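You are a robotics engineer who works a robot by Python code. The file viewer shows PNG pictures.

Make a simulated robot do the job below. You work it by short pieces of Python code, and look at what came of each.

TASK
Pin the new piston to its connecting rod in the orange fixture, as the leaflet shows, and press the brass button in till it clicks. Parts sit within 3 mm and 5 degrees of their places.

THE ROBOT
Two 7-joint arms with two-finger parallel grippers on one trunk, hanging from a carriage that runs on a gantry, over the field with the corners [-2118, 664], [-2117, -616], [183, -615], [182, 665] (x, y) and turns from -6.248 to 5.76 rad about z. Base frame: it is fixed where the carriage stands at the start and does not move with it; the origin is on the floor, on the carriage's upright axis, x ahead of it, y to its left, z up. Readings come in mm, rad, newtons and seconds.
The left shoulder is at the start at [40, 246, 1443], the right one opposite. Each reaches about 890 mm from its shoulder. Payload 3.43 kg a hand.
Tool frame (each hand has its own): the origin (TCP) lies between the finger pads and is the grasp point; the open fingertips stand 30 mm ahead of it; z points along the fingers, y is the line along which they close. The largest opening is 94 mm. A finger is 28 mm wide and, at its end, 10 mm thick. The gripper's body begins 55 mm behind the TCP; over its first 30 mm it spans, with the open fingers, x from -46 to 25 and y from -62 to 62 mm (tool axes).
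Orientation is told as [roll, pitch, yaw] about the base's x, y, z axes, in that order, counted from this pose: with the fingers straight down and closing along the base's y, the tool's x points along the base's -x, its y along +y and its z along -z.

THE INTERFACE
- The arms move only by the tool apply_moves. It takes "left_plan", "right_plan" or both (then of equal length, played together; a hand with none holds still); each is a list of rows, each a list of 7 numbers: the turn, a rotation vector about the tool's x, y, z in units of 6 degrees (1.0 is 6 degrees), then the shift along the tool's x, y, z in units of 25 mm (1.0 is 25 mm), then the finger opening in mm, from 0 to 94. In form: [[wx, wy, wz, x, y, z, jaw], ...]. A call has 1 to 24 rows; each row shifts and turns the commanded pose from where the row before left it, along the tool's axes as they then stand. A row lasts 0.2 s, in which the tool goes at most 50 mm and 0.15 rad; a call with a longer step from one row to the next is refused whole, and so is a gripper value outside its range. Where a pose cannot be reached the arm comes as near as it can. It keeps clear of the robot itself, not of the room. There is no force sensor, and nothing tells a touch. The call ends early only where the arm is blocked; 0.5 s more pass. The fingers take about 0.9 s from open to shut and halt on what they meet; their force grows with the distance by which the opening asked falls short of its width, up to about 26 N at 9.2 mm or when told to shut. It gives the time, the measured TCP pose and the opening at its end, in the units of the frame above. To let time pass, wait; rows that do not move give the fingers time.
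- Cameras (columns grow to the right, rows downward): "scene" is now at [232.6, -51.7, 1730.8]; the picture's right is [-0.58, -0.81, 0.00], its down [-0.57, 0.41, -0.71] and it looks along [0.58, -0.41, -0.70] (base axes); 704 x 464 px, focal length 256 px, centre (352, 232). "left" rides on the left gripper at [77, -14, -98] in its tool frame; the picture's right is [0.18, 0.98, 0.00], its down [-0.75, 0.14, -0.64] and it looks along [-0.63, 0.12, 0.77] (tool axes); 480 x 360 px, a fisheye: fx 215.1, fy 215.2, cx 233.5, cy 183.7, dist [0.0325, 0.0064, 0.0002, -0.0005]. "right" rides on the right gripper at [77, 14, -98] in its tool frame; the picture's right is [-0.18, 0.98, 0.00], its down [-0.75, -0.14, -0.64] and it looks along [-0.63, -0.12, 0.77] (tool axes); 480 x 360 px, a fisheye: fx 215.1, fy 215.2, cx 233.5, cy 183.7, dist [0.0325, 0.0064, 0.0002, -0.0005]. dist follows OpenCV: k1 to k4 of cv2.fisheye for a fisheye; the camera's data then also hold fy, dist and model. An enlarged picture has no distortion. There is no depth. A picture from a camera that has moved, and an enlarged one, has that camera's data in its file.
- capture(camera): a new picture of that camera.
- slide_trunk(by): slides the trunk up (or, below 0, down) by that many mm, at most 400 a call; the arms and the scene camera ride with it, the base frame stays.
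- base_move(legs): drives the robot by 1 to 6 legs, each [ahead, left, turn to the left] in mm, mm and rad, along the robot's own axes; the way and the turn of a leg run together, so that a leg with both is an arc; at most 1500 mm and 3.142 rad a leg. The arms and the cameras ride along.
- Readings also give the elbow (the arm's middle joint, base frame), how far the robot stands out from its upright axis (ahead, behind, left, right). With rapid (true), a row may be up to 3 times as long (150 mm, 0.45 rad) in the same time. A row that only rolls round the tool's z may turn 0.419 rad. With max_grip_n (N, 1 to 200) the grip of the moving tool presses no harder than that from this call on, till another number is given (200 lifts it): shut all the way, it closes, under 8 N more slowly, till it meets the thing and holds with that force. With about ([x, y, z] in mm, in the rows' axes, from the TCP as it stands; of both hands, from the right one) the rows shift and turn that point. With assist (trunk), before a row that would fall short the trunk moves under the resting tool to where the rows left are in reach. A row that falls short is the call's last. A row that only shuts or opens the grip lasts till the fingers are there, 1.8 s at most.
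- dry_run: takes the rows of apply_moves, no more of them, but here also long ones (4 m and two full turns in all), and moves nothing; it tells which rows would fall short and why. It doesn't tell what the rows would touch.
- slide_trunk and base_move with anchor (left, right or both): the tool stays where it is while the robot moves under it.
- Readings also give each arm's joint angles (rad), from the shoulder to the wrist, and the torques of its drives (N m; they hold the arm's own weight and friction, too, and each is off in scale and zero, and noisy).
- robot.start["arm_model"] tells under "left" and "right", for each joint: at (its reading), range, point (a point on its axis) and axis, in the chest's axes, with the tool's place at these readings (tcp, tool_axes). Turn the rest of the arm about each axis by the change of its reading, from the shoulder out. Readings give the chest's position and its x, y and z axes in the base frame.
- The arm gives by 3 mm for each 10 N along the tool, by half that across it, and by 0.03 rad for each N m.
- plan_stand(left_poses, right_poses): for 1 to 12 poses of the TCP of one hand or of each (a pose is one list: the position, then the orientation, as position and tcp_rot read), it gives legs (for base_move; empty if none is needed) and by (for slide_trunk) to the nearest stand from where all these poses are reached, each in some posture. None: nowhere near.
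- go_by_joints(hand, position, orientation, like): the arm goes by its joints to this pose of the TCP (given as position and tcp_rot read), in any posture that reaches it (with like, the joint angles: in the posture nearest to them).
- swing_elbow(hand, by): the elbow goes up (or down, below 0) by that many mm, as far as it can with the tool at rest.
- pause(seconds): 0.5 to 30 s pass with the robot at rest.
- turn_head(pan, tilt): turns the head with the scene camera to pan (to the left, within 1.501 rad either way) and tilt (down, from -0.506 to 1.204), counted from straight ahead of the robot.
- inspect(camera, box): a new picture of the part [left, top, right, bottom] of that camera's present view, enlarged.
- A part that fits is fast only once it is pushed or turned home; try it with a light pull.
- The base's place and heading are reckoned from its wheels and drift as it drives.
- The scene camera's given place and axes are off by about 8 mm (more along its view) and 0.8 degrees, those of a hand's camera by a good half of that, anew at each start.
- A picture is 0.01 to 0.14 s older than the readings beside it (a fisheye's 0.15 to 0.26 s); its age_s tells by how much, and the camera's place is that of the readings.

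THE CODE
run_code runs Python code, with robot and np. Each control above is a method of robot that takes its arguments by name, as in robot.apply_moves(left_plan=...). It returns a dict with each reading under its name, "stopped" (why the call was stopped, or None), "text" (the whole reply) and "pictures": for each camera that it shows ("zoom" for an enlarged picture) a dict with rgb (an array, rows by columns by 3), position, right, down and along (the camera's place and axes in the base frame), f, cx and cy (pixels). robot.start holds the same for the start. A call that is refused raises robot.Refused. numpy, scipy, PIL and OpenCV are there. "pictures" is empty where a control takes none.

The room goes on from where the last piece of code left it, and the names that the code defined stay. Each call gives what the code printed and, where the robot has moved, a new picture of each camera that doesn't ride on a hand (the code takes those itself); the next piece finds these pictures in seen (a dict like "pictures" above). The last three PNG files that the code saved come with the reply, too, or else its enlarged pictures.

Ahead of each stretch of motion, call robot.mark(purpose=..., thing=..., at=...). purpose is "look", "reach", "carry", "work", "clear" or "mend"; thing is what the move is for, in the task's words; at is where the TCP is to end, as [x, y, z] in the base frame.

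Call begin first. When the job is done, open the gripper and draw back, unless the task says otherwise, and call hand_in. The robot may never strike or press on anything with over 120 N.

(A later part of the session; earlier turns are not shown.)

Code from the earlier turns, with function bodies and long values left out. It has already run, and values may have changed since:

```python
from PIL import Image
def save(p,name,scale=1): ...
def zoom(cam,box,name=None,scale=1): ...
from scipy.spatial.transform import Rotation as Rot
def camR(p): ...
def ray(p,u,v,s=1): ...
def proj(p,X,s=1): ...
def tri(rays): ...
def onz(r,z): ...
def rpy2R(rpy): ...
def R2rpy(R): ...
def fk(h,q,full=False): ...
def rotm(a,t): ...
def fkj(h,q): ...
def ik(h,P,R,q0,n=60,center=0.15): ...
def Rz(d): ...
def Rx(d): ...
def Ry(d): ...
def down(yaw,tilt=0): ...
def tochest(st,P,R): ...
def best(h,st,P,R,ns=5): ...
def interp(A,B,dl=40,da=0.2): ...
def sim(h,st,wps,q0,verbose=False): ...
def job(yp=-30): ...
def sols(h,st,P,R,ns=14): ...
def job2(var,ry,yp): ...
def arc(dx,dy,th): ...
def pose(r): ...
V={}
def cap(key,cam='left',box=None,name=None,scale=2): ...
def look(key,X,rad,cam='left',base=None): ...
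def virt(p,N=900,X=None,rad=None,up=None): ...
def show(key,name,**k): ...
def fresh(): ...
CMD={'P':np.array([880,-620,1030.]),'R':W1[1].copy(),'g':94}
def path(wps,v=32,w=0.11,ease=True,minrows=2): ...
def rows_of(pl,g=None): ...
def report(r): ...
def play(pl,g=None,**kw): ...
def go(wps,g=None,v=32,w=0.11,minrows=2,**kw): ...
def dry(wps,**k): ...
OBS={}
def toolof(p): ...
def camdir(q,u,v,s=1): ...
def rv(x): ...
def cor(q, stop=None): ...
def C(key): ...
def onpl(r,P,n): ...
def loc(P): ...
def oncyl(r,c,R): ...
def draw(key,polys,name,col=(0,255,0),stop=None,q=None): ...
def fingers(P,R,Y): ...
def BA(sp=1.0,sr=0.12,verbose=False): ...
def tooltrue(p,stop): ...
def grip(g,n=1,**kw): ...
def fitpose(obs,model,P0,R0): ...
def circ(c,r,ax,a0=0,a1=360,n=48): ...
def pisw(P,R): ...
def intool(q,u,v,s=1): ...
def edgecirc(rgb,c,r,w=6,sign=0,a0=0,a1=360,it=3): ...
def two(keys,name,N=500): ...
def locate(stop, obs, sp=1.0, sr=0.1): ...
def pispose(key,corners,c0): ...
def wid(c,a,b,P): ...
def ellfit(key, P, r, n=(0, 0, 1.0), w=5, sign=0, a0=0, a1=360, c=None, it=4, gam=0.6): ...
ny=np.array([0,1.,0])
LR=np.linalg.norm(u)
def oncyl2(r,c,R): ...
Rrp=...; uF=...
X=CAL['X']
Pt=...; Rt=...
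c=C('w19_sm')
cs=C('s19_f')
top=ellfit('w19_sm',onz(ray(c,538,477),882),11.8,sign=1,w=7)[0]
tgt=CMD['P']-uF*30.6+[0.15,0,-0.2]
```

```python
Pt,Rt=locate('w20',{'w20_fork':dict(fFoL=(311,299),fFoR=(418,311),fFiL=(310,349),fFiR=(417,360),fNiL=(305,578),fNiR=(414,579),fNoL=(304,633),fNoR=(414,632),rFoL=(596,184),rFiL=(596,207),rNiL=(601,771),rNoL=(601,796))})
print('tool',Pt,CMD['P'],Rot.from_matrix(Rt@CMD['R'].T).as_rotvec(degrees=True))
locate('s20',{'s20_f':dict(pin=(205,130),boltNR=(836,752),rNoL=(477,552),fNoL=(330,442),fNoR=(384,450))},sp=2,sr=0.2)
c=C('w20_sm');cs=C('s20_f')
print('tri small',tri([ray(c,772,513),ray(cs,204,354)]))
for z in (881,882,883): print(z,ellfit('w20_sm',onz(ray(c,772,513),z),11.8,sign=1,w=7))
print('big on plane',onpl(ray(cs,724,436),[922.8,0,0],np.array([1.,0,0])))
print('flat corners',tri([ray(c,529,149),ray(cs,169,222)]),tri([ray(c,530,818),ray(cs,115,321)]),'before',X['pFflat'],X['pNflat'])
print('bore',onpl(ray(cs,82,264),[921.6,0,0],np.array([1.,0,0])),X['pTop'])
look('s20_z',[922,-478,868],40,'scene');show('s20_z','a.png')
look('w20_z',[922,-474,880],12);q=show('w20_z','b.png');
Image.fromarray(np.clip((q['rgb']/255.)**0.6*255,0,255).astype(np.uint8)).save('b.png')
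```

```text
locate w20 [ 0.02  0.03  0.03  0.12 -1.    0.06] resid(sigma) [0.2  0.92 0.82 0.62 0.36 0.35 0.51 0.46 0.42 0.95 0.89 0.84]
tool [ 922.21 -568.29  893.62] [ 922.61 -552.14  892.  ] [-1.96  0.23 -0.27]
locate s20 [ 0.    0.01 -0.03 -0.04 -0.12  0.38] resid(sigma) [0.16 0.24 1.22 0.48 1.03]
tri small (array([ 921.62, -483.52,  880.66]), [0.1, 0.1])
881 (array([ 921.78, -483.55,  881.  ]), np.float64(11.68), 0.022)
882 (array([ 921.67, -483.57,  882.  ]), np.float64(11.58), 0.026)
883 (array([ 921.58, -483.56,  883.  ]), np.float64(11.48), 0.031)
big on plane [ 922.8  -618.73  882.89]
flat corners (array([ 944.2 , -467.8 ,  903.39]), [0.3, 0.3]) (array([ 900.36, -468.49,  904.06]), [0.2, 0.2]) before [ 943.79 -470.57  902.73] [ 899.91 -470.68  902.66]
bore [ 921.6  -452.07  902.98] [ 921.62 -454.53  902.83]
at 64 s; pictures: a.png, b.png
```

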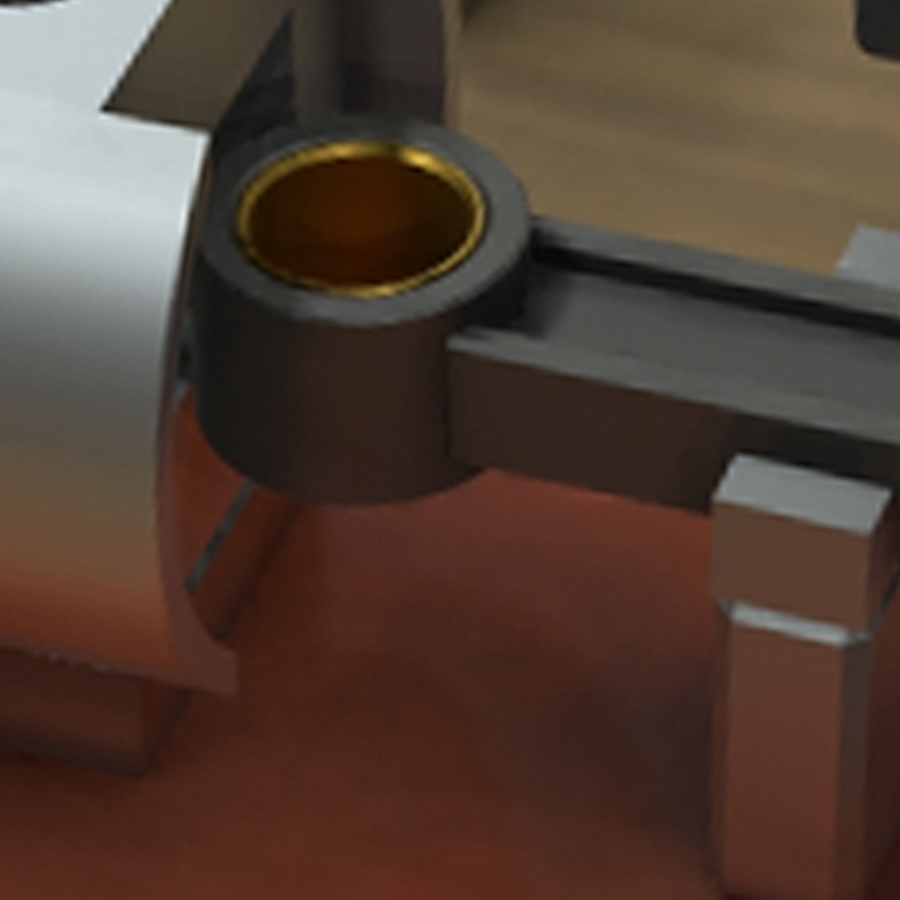

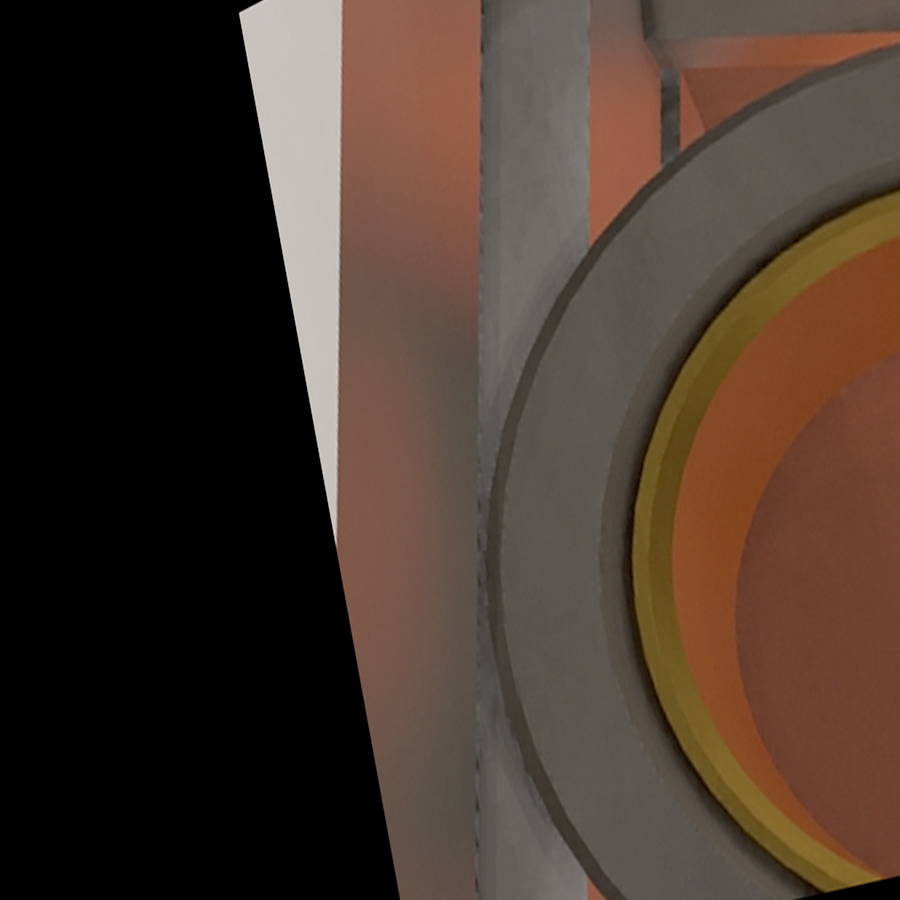

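```python
tgt=np.array([922.7,-572.0,893.2])
robot.mark(purpose='mend',thing='connecting rod',at=[float(a) for a in tgt])
r=go([(tgt,CMD['R'])],v=5)
def rodviews(k,ys=-476,yf=-545):
    fresh();look(f'w{k}_sm',[922,ys,890],32);show(f'w{k}_sm','a.png');look(f'w{k}_fork',[922,yf,872],55);show(f'w{k}_fork','b.png')
    look(f's{k}_f',[922,-535,875],115,'scene');show(f's{k}_f','c.png');look(f'w{k}_pin',X['pin'],25)
rodviews(21)
```

```text
stopped None pos [ 923.2 -571.9  894.7] err [0.5 0.1 1.5] rot err(deg) [ 0.   -0.17  0.09] grip 19.6 q [0.244, 2.164, -0.942, 1.648, -0.883, 0.524, 1.194] tq [4.06, 23.49, 4.96, -6.09, -0.03, 0.09, -0.28] chest 1123.2
["left joints allow a turn about the tool's z of: [4.887, -1.92]"]
at 66 s; pictures: scene, a.png, b.png, c.png
```

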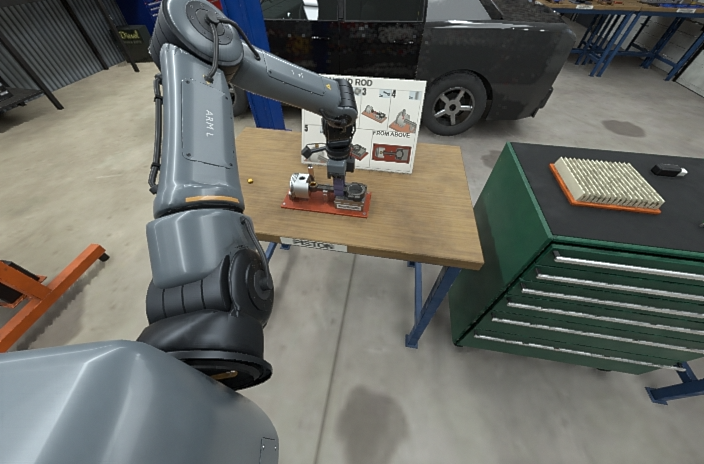

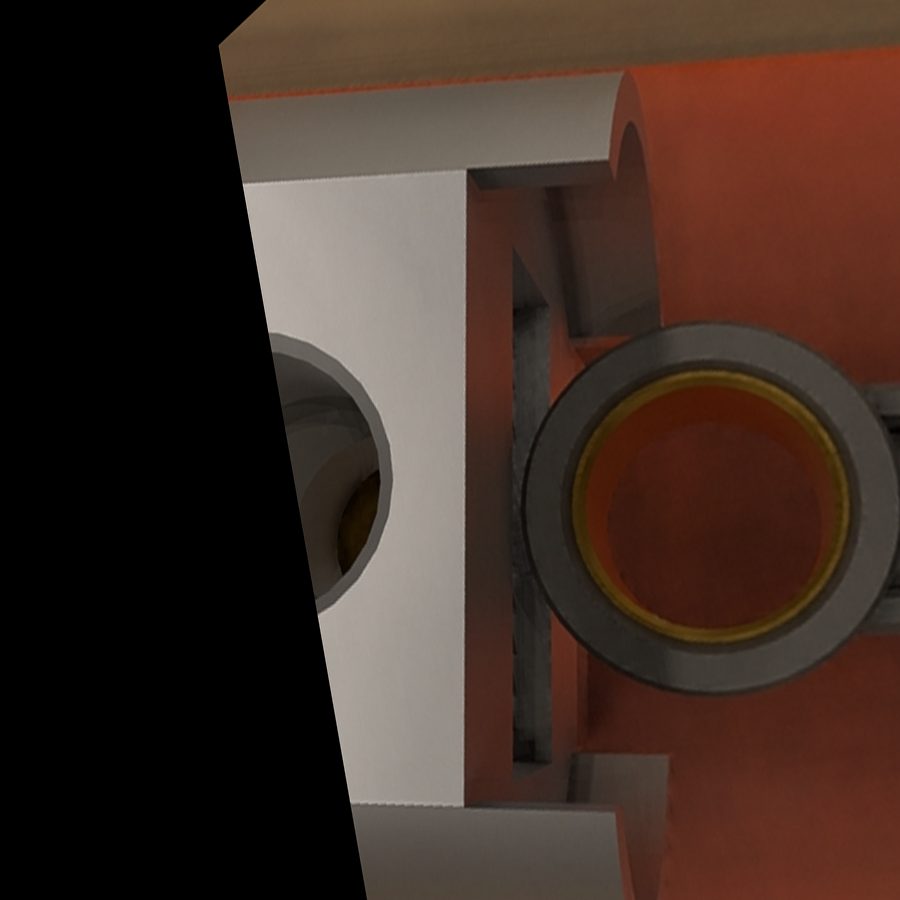

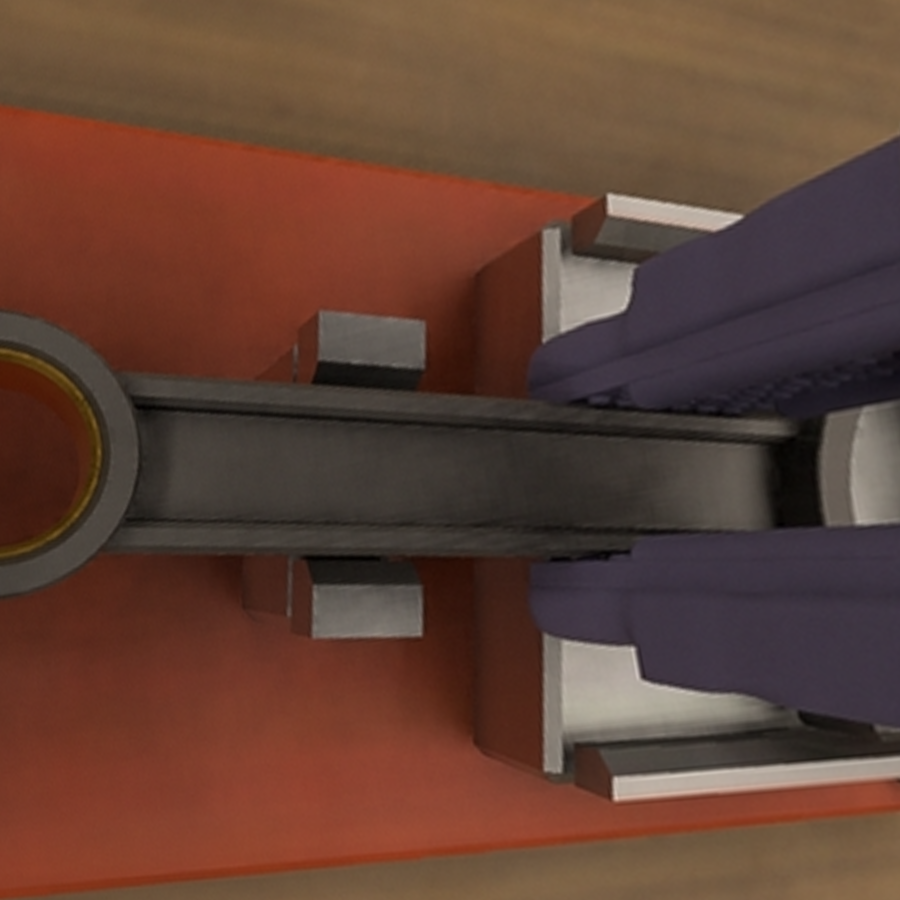

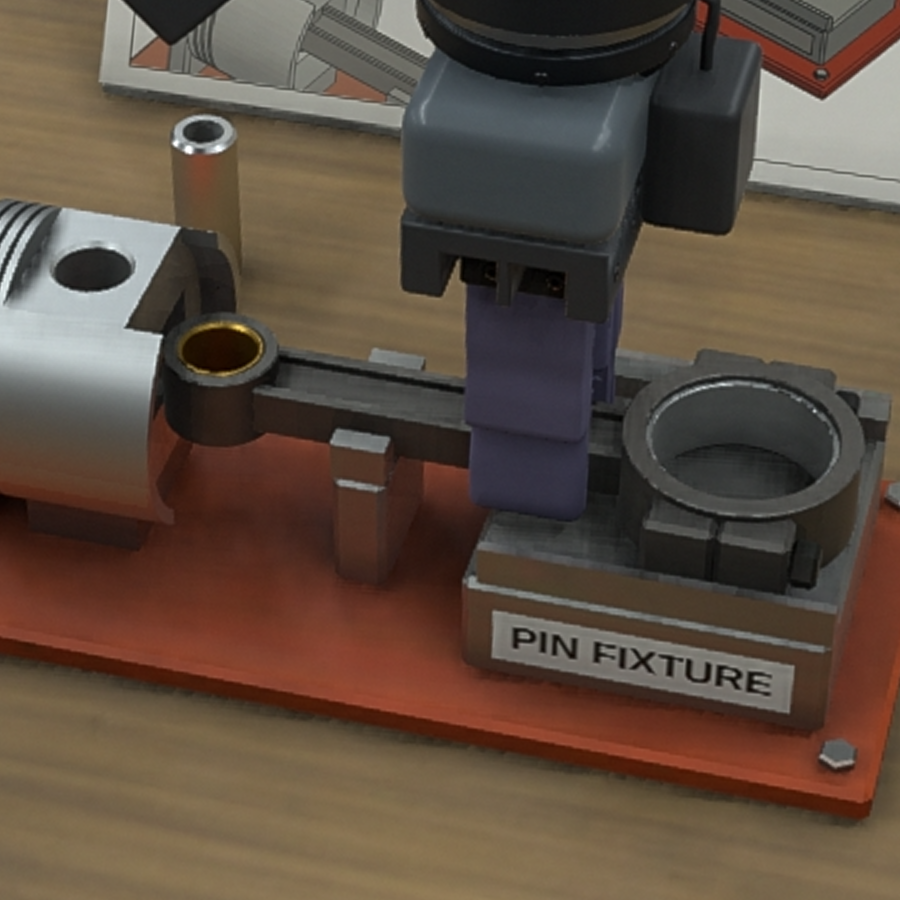

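```python
Pt,Rt=locate('w21',{'w21_fork':dict(fFoL=(320,311),fFoR=(426,321),fFiL=(318,361),fFiR=(425,370),fNiL=(313,584),fNiR=(422,584),fNoL=(312,638),fNoR=(422,637),rFoL=(608,194),rFiL=(608,217),rNiL=(613,775),rNoL=(613,800))})
print('tool',Pt,CMD['P'],Rot.from_matrix(Rt@CMD['R'].T).as_rotvec(degrees=True))
locate('s21',{'s21_f':dict(pin=(203,130),boltNR=(838,750),rNoL=(477,550),fNoL=(330,442),fNoR=(384,450))},sp=2,sr=0.2)
c=C('w21_sm');cs=C('s21_f')
print('tri small',tri([ray(c,711,506),ray(cs,220,346)]))
for z in (883,884,885): print(z,ellfit('w21_sm',onz(ray(c,711,506),z),11.8,sign=1,w=7))
print('big on plane',onpl(ray(cs,743,439),[922.8,0,0],np.array([1.,0,0])))
print('flat corners',tri([ray(c,467,169),ray(cs,181,228)]),tri([ray(c,464,806),ray(cs,125,327)]),'before',X['pFflat'],X['pNflat'])
print('bore',onpl(ray(cs,93,267),[921.6,0,0],np.array([1.,0,0])),X['pTop'])
```

```text
locate w21 [ 0.03  0.02  0.01  1.28 -1.15 -2.25] resid(sigma) [0.59 0.98 0.6  0.46 0.1  0.08 0.41 0.61 0.36 1.08 1.21 0.23]
tool [ 923.11 -571.02  893.76] [ 922.7 -572.   893.2] [-0.04 -0.08  0.12]
locate s21 [-0.    0.01 -0.01  0.07 -0.    0.47] resid(sigma) [0.18 0.45 0.8  0.35 0.83]
tri small (array([ 922.3 , -487.34,  883.5 ]), [0.5, 0.5])
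883 (array([ 922.3 , -486.53,  883.  ]), np.float64(11.77), 0.022)
884 (array([ 922.19, -486.56,  884.  ]), np.float64(11.67), 0.022)
885 (array([ 922.09, -486.59,  885.  ]), np.float64(11.57), 0.021)
big on plane [ 922.8  -623.49  882.47]
flat corners (array([ 944.7 , -470.65,  901.7 ]), [0.1, 0.1]) (array([ 900.34, -471.1 ,  902.82]), [0.2, 0.2]) before [ 943.79 -470.57  902.73] [ 899.91 -470.68  902.66]
bore [ 921.6  -455.2   902.76] [ 921.62 -454.53  902.83]
at 66 s; pictures: none, as the robot has not moved
```

```python
R1=Rx(-0.95)@CMD['R'];P0=CMD['P'].copy()
robot.mark(purpose='work',thing='connecting rod',at=[922.4,-553.6,893.2])
r=play([(P0,R1),(P0,R1),(P0+[-0.1,1.5,0],R1),(P0+[-0.2,3.5,0],R1),(P0+[-0.2,6,0],R1)])
tq=r['left_joint torques']
if abs(tq[4])<0.7 and r['left_position'][1]-CMD['P'][1]>-2.2:
    r=go([(P0+[-0.4,18.4,0],R1)],v=4)
rodviews(22,ys=-462,yf=-540)
```

```text
stopped None pos [ 923.1 -566.6  893.6] err [ 0.6 -0.6  0.4] rot err(deg) [ 0.03 -0.29  0.1 ] grip 19.6 q [0.276, 2.173, -0.979, 1.658, -0.862, 0.524, 1.189] tq [3.37, 24.08, 5.44, -5.42, -0.08, 0.02, -0.28] chest 1123.2
["left joints allow a turn about the tool's z of: [5.061, -1.92]"]
stopped None pos [ 921.8 -553.6  892.7] err [-0.5  0.  -0.5] rot err(deg) [ 0.03 -0.29  0.1 ] grip 19.6 q [0.298, 2.185, -1.023, 1.663, -0.846, 0.529, 1.173] tq [3.28, 23.7, 5.41, -6.42, -0.02, 0.08, -0.34] chest 1123.2
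["left joints allow a turn about the tool's z of: [5.061, -2.094]"]
at 68 s; pictures: scene, a.png, b.png, c.png
```

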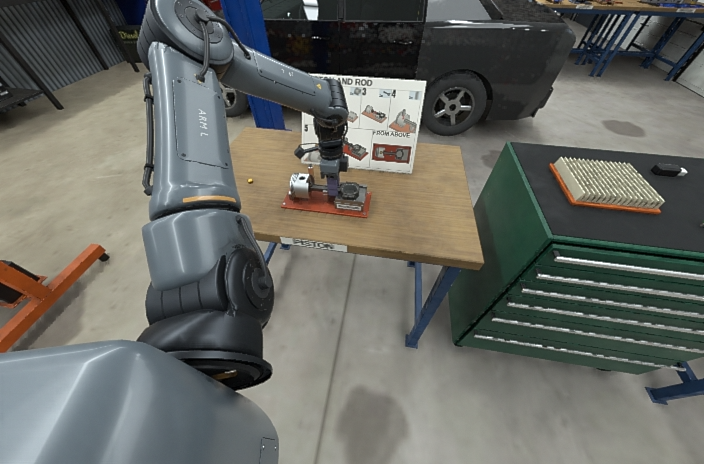

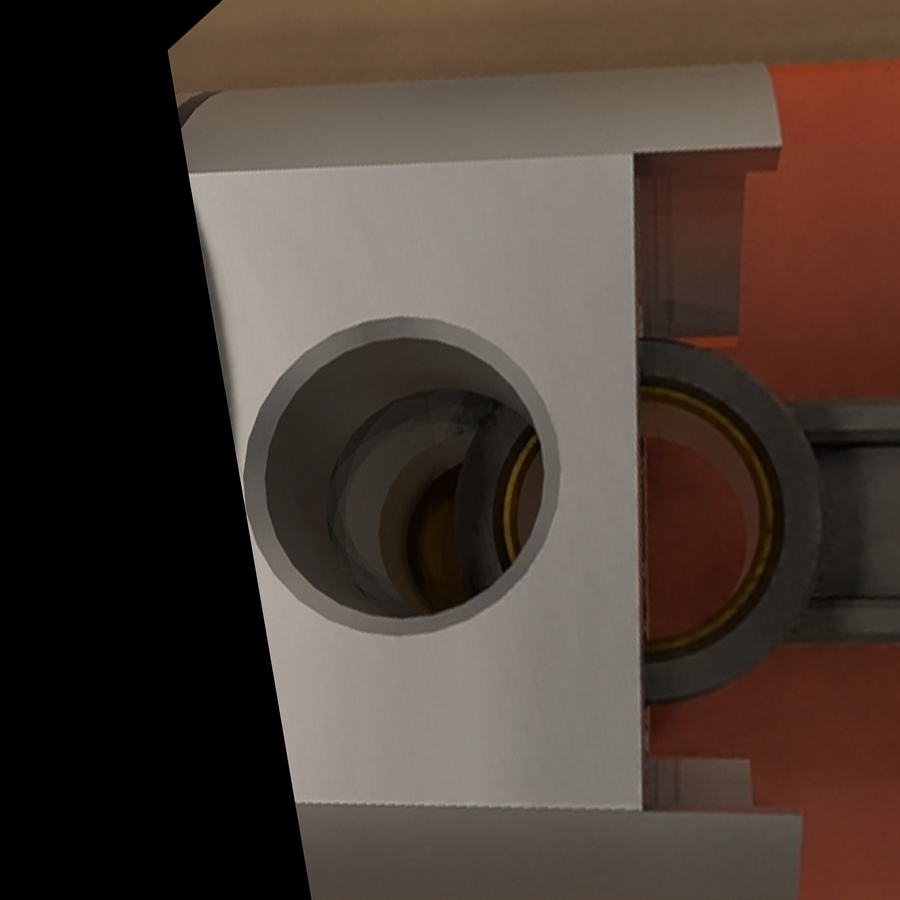

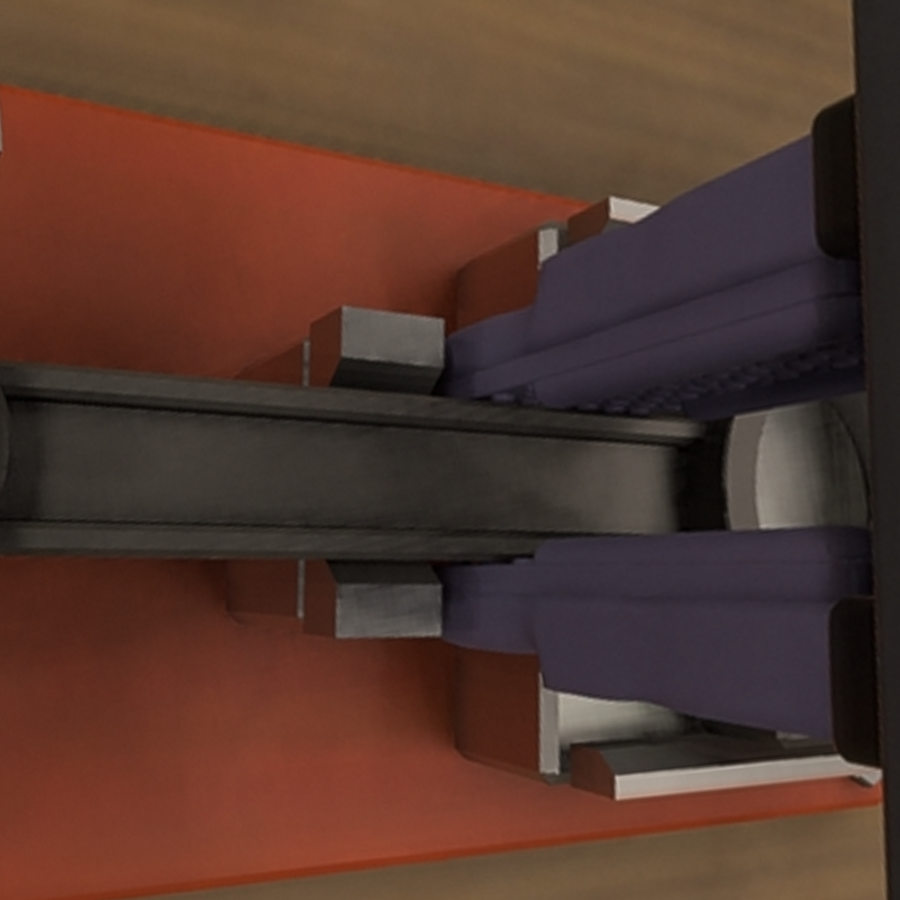

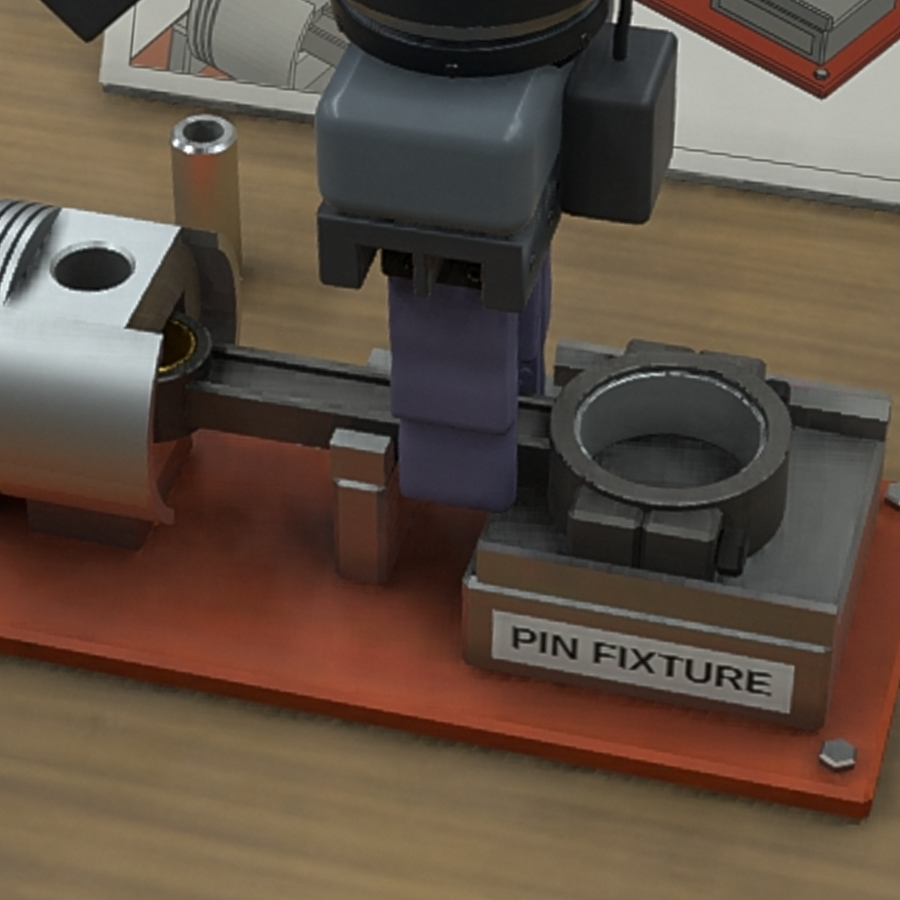

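```python
Pt,Rt=locate('w22',{'w22_fork':dict(fFoL=(343,306),fFoR=(444,319),fFiL=(340,356),fFiR=(443,367),fNiL=(336,584),fNiR=(441,585),fNoL=(335,637),fNoR=(441,637),rFoL=(610,197),rFiL=(611,219),rNiL=(615,775),rNoL=(615,799))})
print('tool',Pt,CMD['P'],Rot.from_matrix(Rt@CMD['R'].T).as_rotvec(degrees=True))
c=C('w22_sm')
bt=ellfit('w22_sm',onz(ray(c,402,476),902.8),11.05,w=6);print('bore top',bt,ellfit('w22_sm',onz(ray(c,404,478),901.5),9.8,w=6))
print('bore low',ellfit('w22_sm',bt[0]*[1,1,0]+[0,0,882.9],9.8,w=6,a0=-10,a1=110))
e=ellfit('w22_sm',onz(ray(c,638,520),881.8),11.8,sign=1,w=7,a0=195,a1=345);print('eye',e)
print('eye pts',[onz(ray(c,*uv),881.8) for uv in((494,520),(784,520))])
print('flat',onz(ray(c,633,153),902.8),onz(ray(c,642,809),902.8))
cf=C('w22_fork');print('shank',[onz(ray(cf,*uv),877.5) for uv in((20,364),(20,555),(480,399),(480,560))])
locate('s22',{'s22_f':dict(pin=(203,130),boltNR=(838,750),rNoL=(477,550),fNoL=(330,442),fNoR=(384,450))},sp=2,sr=0.2)
print('big on plane',onpl(ray(C('s22_f'),671,426),[922.8,0,0],np.array([1.,0,0])))
```

```text
locate w22 [ 0.01  0.02 -0.02  0.53 -0.19  0.66] resid(sigma) [0.87 0.75 1.11 0.96 0.51 0.83 0.74 0.59 0.24 0.81 0.54 0.1 ]
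tool [ 922.27 -554.79  892.84] [ 922.3 -553.6  893.2] [-0.01 -0.21  0.18]
bore top (array([ 922.17, -454.91,  902.8 ]), np.float64(10.92), 0.019) (array([ 922.2 , -454.89,  901.5 ]), np.float64(9.72), 0.017)
bore low (array([ 922.17, -454.93,  882.9 ]), np.float64(9.75), 0.018)
eye (array([ 921.28, -470.5 ,  881.8 ]), np.float64(11.66), 0.018)
eye pts [array([ 921.1, -459. ,  881.8]), array([ 921.  , -482.16,  881.8 ])]
flat [ 944.2  -470.88  902.8 ] [ 900.33 -471.08  902.8 ]
shank [array([ 931.18, -486.15,  877.5 ]), array([ 911.47, -487.21,  877.5 ]), array([ 932.34, -541.05,  877.5 ]), array([ 911.99, -541.23,  877.5 ])]
locate s22 [-0.    0.01 -0.01  0.07 -0.01  0.47] resid(sigma) [0.17 0.45 0.81 0.35 0.83]
big on plane [ 922.8  -605.31  882.64]
at 68 s; pictures: none, as the robot has not moved
```

```python
piv=np.array([923.1,-606.6,CMD['P'][2]]);Rr=Rz(-0.48)
P1=piv+Rr@(CMD['P']-piv);R1=Rr@CMD['R']
r=play([(P1,R1),(P1,R1)])
r=grip(32)
Ppush=np.array([923.2,-656.5,896.0])
robot.mark(purpose='reach',thing='connecting rod',at=[float(a) for a in Ppush])
wps=[(P1+[0,-1.5,28],R1),([923,-605,930],Rrp),(Ppush+[0,0,26],Rrp),(Ppush,Rrp)]
pl=path(wps,v=16);n=len(pl)
r=play(pl,[32]*3+[6]*(n-3))
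fresh();look('w23_big',[922,-600,878],55);show('w23_big','a.png');save(V['_left'],'b.png',2)
look('s23_f',[922,-570,875],130,'scene');show('s23_f','c.png');
```

```text
stopped None pos [ 922.2 -553.4  892.7] err [-0.54  0.2  -0.5 ] rot err(deg) [ 0.09 -0.18  0.18] grip 19.6 q [0.295, 2.185, -1.021, 1.662, -0.846, 0.531, 1.164] tq [2.41, 23.2, 5.9, -6.17, -0.16, 0.02, -0.23] chest 1123.2
["left joints allow a turn about the tool's z of: [5.061, -2.094]"]
stopped None pos [ 921.6 -553.8  892.4] err [-1.14 -0.2  -0.8 ] rot err(deg) [ 0.09 -0.18  0.18] grip 31.7 q [0.297, 2.185, -1.023, 1.665, -0.846, 0.527, 1.166] tq [2.61, 20.74, 3.82, -4.72, -0.04, -0.08, -0.22] chest 1123.2
["left joints allow a turn about the tool's z of: [5.061, -2.094]"]
stopped None pos [ 922.3 -656.4  896.7] err [-0.9  0.1  0.7] rot err(deg) [-0.34 -0.12  0.04] grip 5.5 q [-0.005, 2.101, -0.6, 1.583, -0.953, 0.522, 1.302] tq [6.71, 21.71, 4.58, -4.45, -0.11, -0.01, -0.25] chest 1123.5
["left joints allow a turn about the tool's z of: [4.887, -1.92]"]
at 73 s; pictures: scene, a.png, b.png, c.png
```

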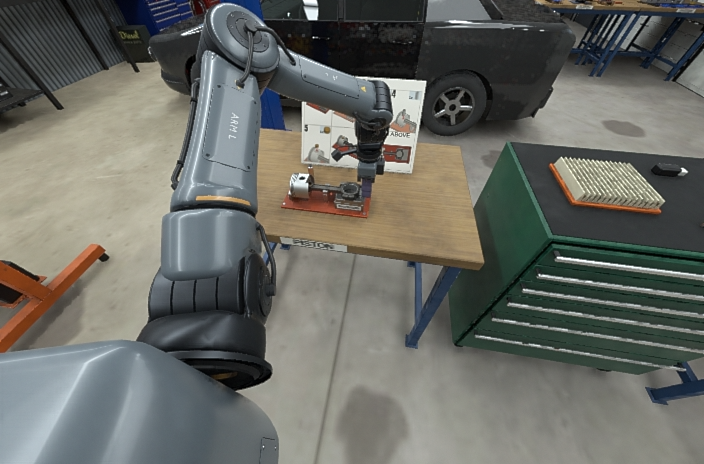

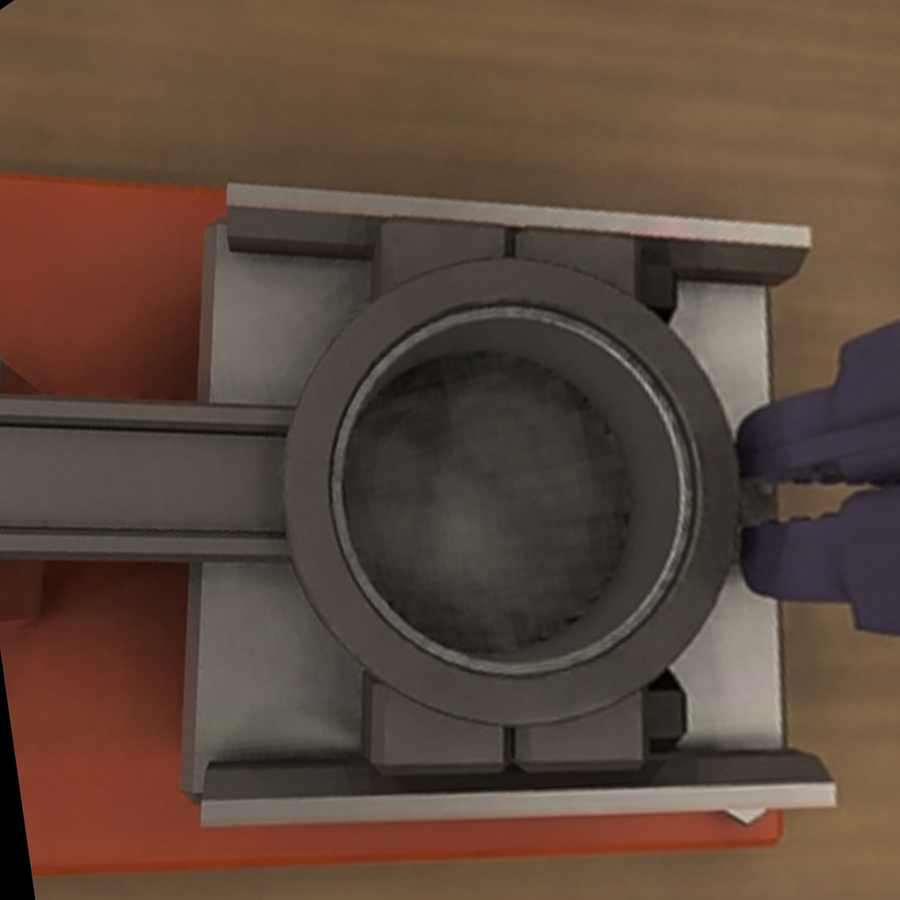

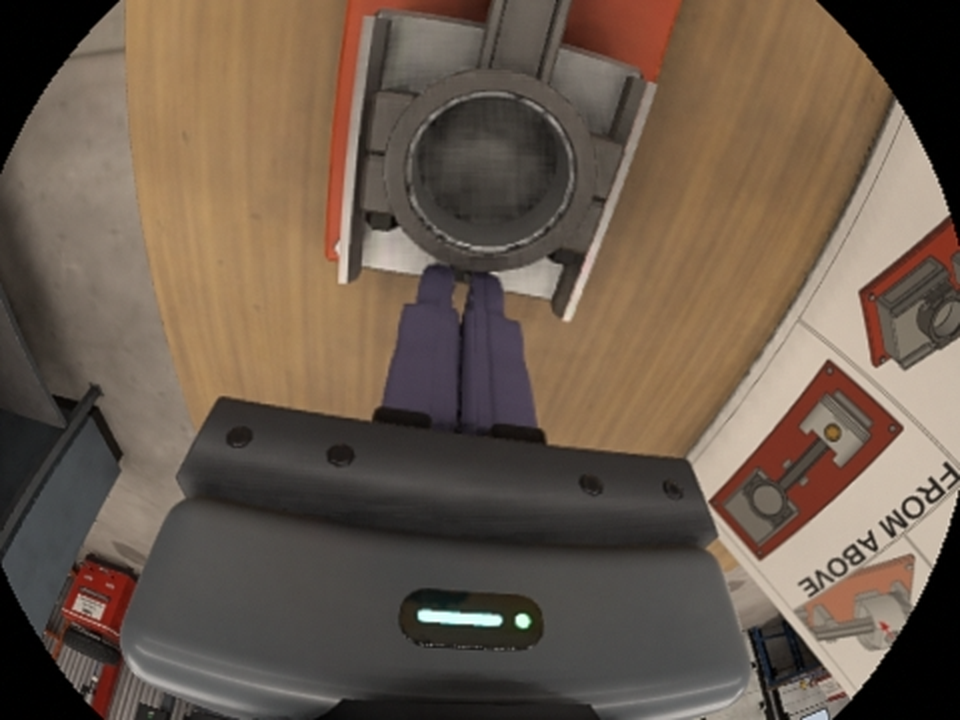

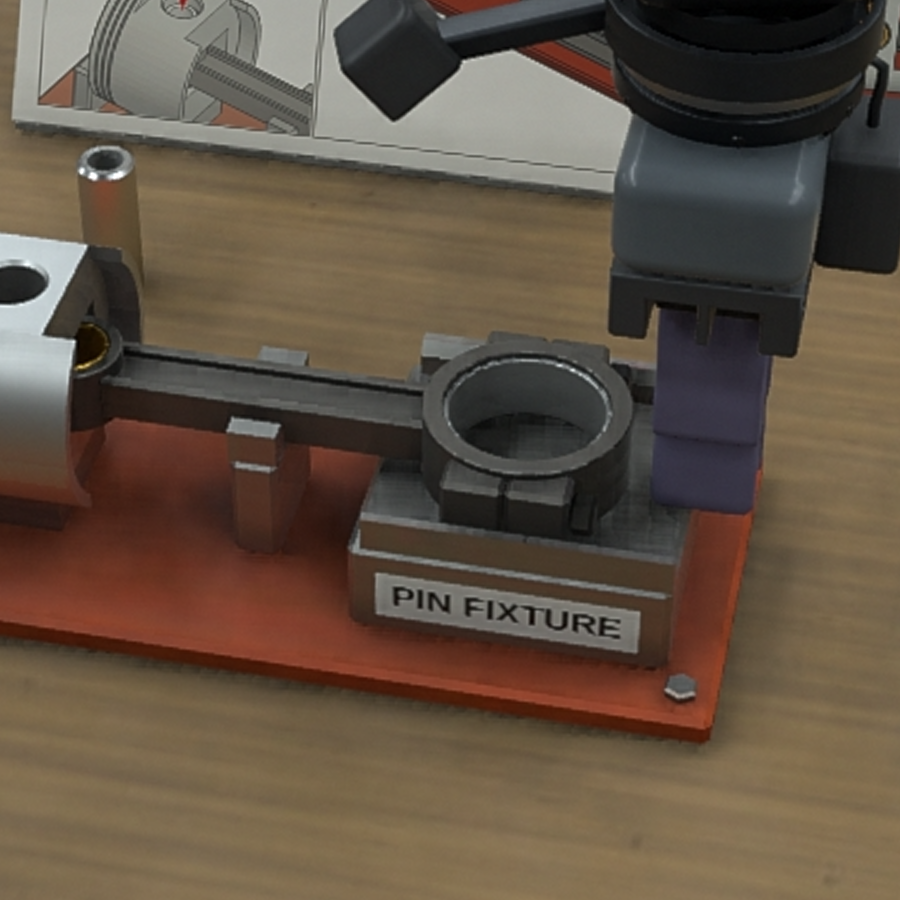

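```python
Pt,Rt=locate('w23',{'w23_big':dict(rFoL=(227,184),rFiL=(227,206),rNiL=(202,802),rNoL=(201,826),rFoR=(810,227),rNoR=(836,805))})
print('tool',Pt,CMD['P'],Rot.from_matrix(Rt@CMD['R'].T).as_rotvec(degrees=True))
c=C('w23_big');b0=ellfit('w23_big',onz(ray(c,518,488),882.5),22.8,sign=1,w=7);print(b0,ellfit('w23_big',b0[0]-[0,0,0.5],29.8,w=6))
print('shank',[onz(ray(c,*uv),877.5) for uv in((10,395),(10,558),(280,405),(280,561))])
gap=(b0[0][1]-30)-(Pt[1]+14);print('gap',gap)
need=-454.9-LR-b0[0][1];print('need',need)
tgt=CMD['P']+[b0[0][0]-Pt[0]-0.1,gap+0.2+need-1.0,0]
robot.mark(purpose='work',thing='connecting rod',at=[float(a) for a in tgt])
r=go([(tgt*[1,0,1]+[0,CMD['P'][1]+gap-1,0],CMD['R']),(tgt,CMD['R'])],v=4)
fresh();look('w24_big',[922,-595,878],62);show('w24_big','a.png');look('w24_fork',[922,-545,875],35);show('w24_fork','b.png')
look('s24_f',[922,-560,875],130,'scene');show('s24_f','c.png');
```

```text
locate w23 [ 0.01  0.04 -0.    2.61  0.87  0.36] resid(sigma) [1.08 0.55 0.02 0.93 1.67 0.27]
tool [ 923.55 -657.41  895.93] [ 923.2 -656.5  896. ] [-0.31 -0.11  0.1 ]
(array([ 923.3, -605.2,  882.5]), np.float64(22.15), 0.047) (array([ 923.51, -606.1 ,  882.  ]), np.float64(29.98), 0.113)
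shank [array([ 933.26, -542.39,  877.5 ]), array([ 913.29, -543.78,  877.5 ]), array([ 933.4 , -575.21,  877.5 ]), array([ 913.41, -575.91,  877.5 ])]
gap 8.204908985307043
need 14.148778296130104
stopped None pos [ 922.7 -636.4  897.5] err [-0.16 -1.45  1.5 ] rot err(deg) [-0.11 -0.12  0.04] grip 5.5 q [0.066, 2.117, -0.691, 1.606, -0.937, 0.524, 1.278] tq [4.95, 21.1, 3.72, -4.86, -0.67, -0.19, -0.25] chest 1123.5
["left joints allow a turn about the tool's z of: [4.887, -1.92]"]
at 75 s; pictures: scene, a.png, b.png, c.png
```

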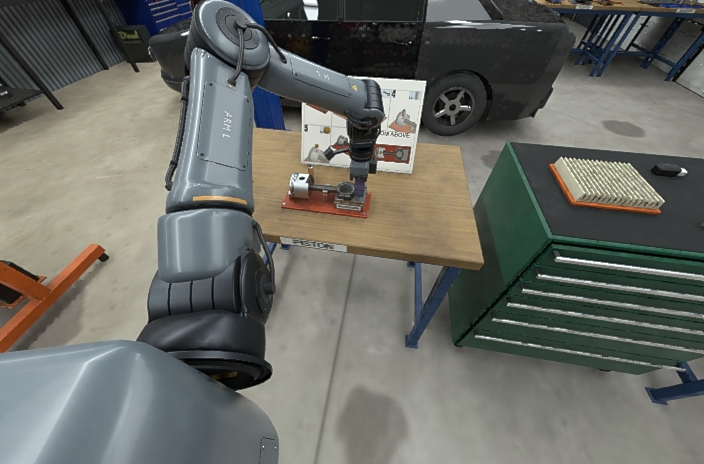

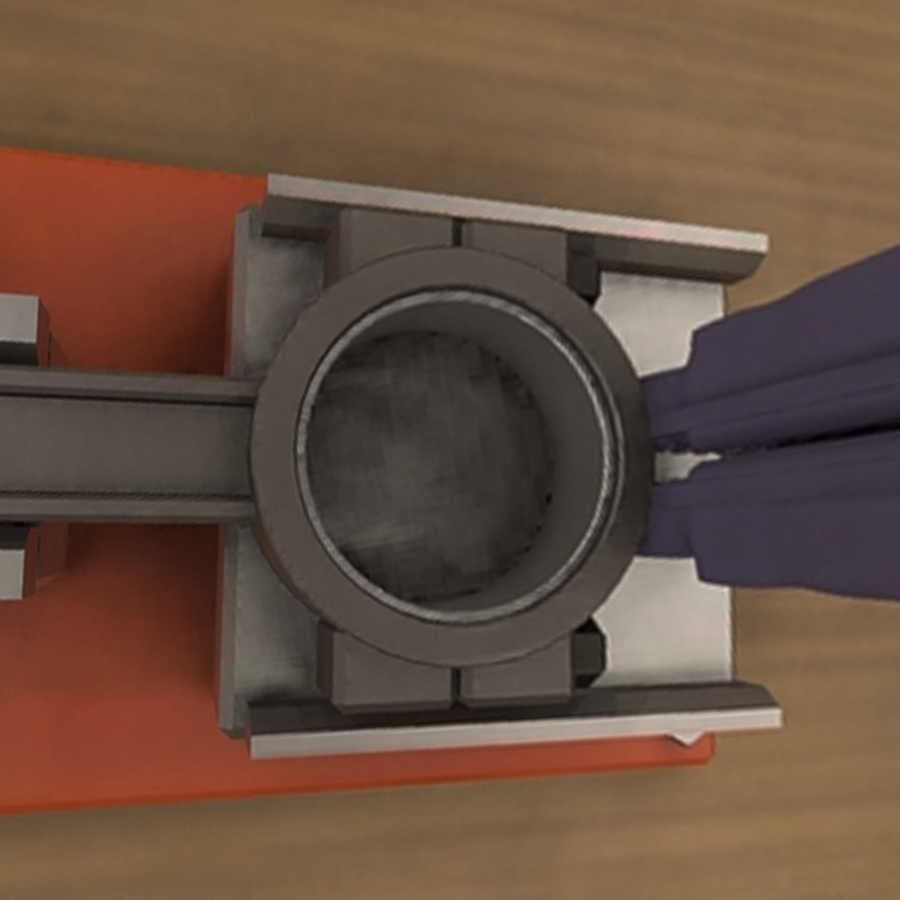

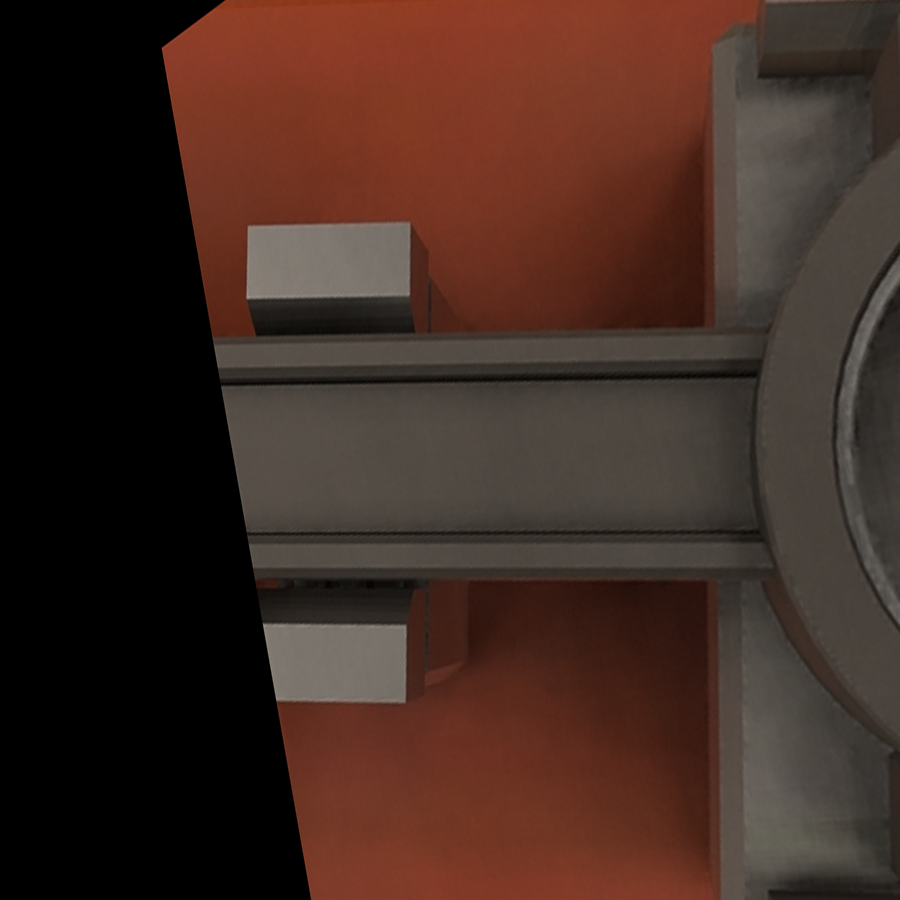

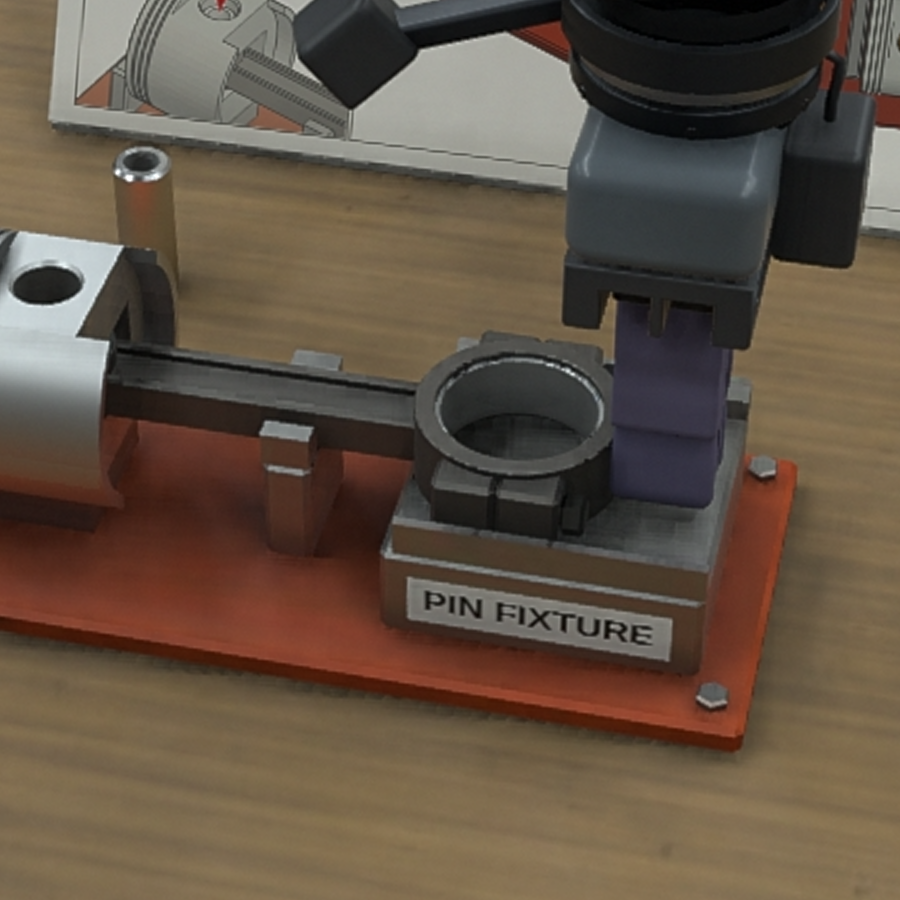

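```python
Pt,Rt=locate('w24',{'w24_big':dict(rFoL=(269,175),rFiL=(268,196),rNiL=(251,737),rNoL=(251,758),rFoR=(767,235),rNoR=(781,726)),'w24_fork':dict(fFoL=(248,226),fFoR=(410,222),fFiL=(247,298),fFiR=(409,295),fNiR=(406,625),fNoR=(405,703))})
print('tool',Pt,CMD['P'],Rot.from_matrix(Rt@CMD['R'].T).as_rotvec(degrees=True))
c=C('w24_big');cf=C('w24_fork')
for z in (882,883):
    print(z,ellfit('w24_big',onz(ray(c,460,455),z),22.8,sign=1,w=4),ellfit('w24_big',onz(ray(c,460,455),z-0.5),29.8,w=4,a0=0,a1=180),[onz(ray(c,*uv),z) for uv in((297,455),(612,455),(251,455),(654,458))])
print('split',onz(ray(c,457,230),880.5),onz(ray(c,457,690),880.5))
print('shank',[onz(ray(cf,*uv),877.5) for uv in((265,336),(265,579),(740,327),(740,580))])
print('ring front',onz(ray(cf,756,452),882.3))
print('target big y',-454.9-LR)
```

```text
locate w24 [ 0.    0.06 -0.07 -1.34 -0.09  1.  ] resid(sigma) [1.04 1.69 0.52 0.71 1.59 0.6  0.54 0.41 0.82 1.39 0.28 0.46]
tool [ 923.33 -637.53  896.16] [ 922.86 -634.95  896.  ] [-0.13 -0.06  0.11]
882 (array([ 923.19, -594.26,  882.  ]), np.float64(22.26), 0.048) (array([ 923.42, -594.59,  881.5 ]), np.float64(29.72), 0.084) [array([ 922.04, -570.99,  882.  ]), array([ 923.9 , -617.94,  882.  ]), array([ 921.8 , -564.92,  882.  ]), array([ 923.72, -625.  ,  882.  ])]
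883 (array([ 923.11, -593.94,  883.  ]), np.float64(22.07), 0.049) (array([ 923.32, -594.28,  882.5 ]), np.float64(29.45), 0.073) [array([ 921.95, -570.87,  883.  ]), array([ 923.79, -617.43,  883.  ]), array([ 921.71, -564.85,  883.  ]), array([ 923.61, -624.43,  883.  ])]
split [ 956.51 -593.65  880.5 ] [ 889.94 -594.45  880.5 ]
shank [array([ 932.71, -525.08,  877.5 ]), array([ 912.57, -525.57,  877.5 ]), array([ 933.05, -564.  ,  877.5 ]), array([ 912.86, -563.86,  877.5 ])]
ring front [ 922.52 -564.85  882.3 ]
target big y -591.0555774357949
at 75 s; pictures: none, as the robot has not moved
```

```python
r=go([(CMD['P']+[0,3.7,0],CMD['R'])],v=2.5)
fresh();look('w25_big',[922,-595,878],62);show('w25_big','a.png');look('w25_fork',[922,-545,875],35);show('w25_fork','b.png');
```

```text
stopped None pos [ 921.6 -632.2  895.7] err [-1.26 -0.95 -0.3 ] rot err(deg) [ 0.   -0.06  0.15] grip 5.5 q [0.075, 2.119, -0.705, 1.607, -0.935, 0.524, 1.274] tq [5.1, 22.11, 2.65, -4.94, -0.69, -0.02, -0.32] chest 1123.5
["left joints allow a turn about the tool's z of: [4.887, -1.92]"]
at 76 s; pictures: scene, a.png, b.png
```

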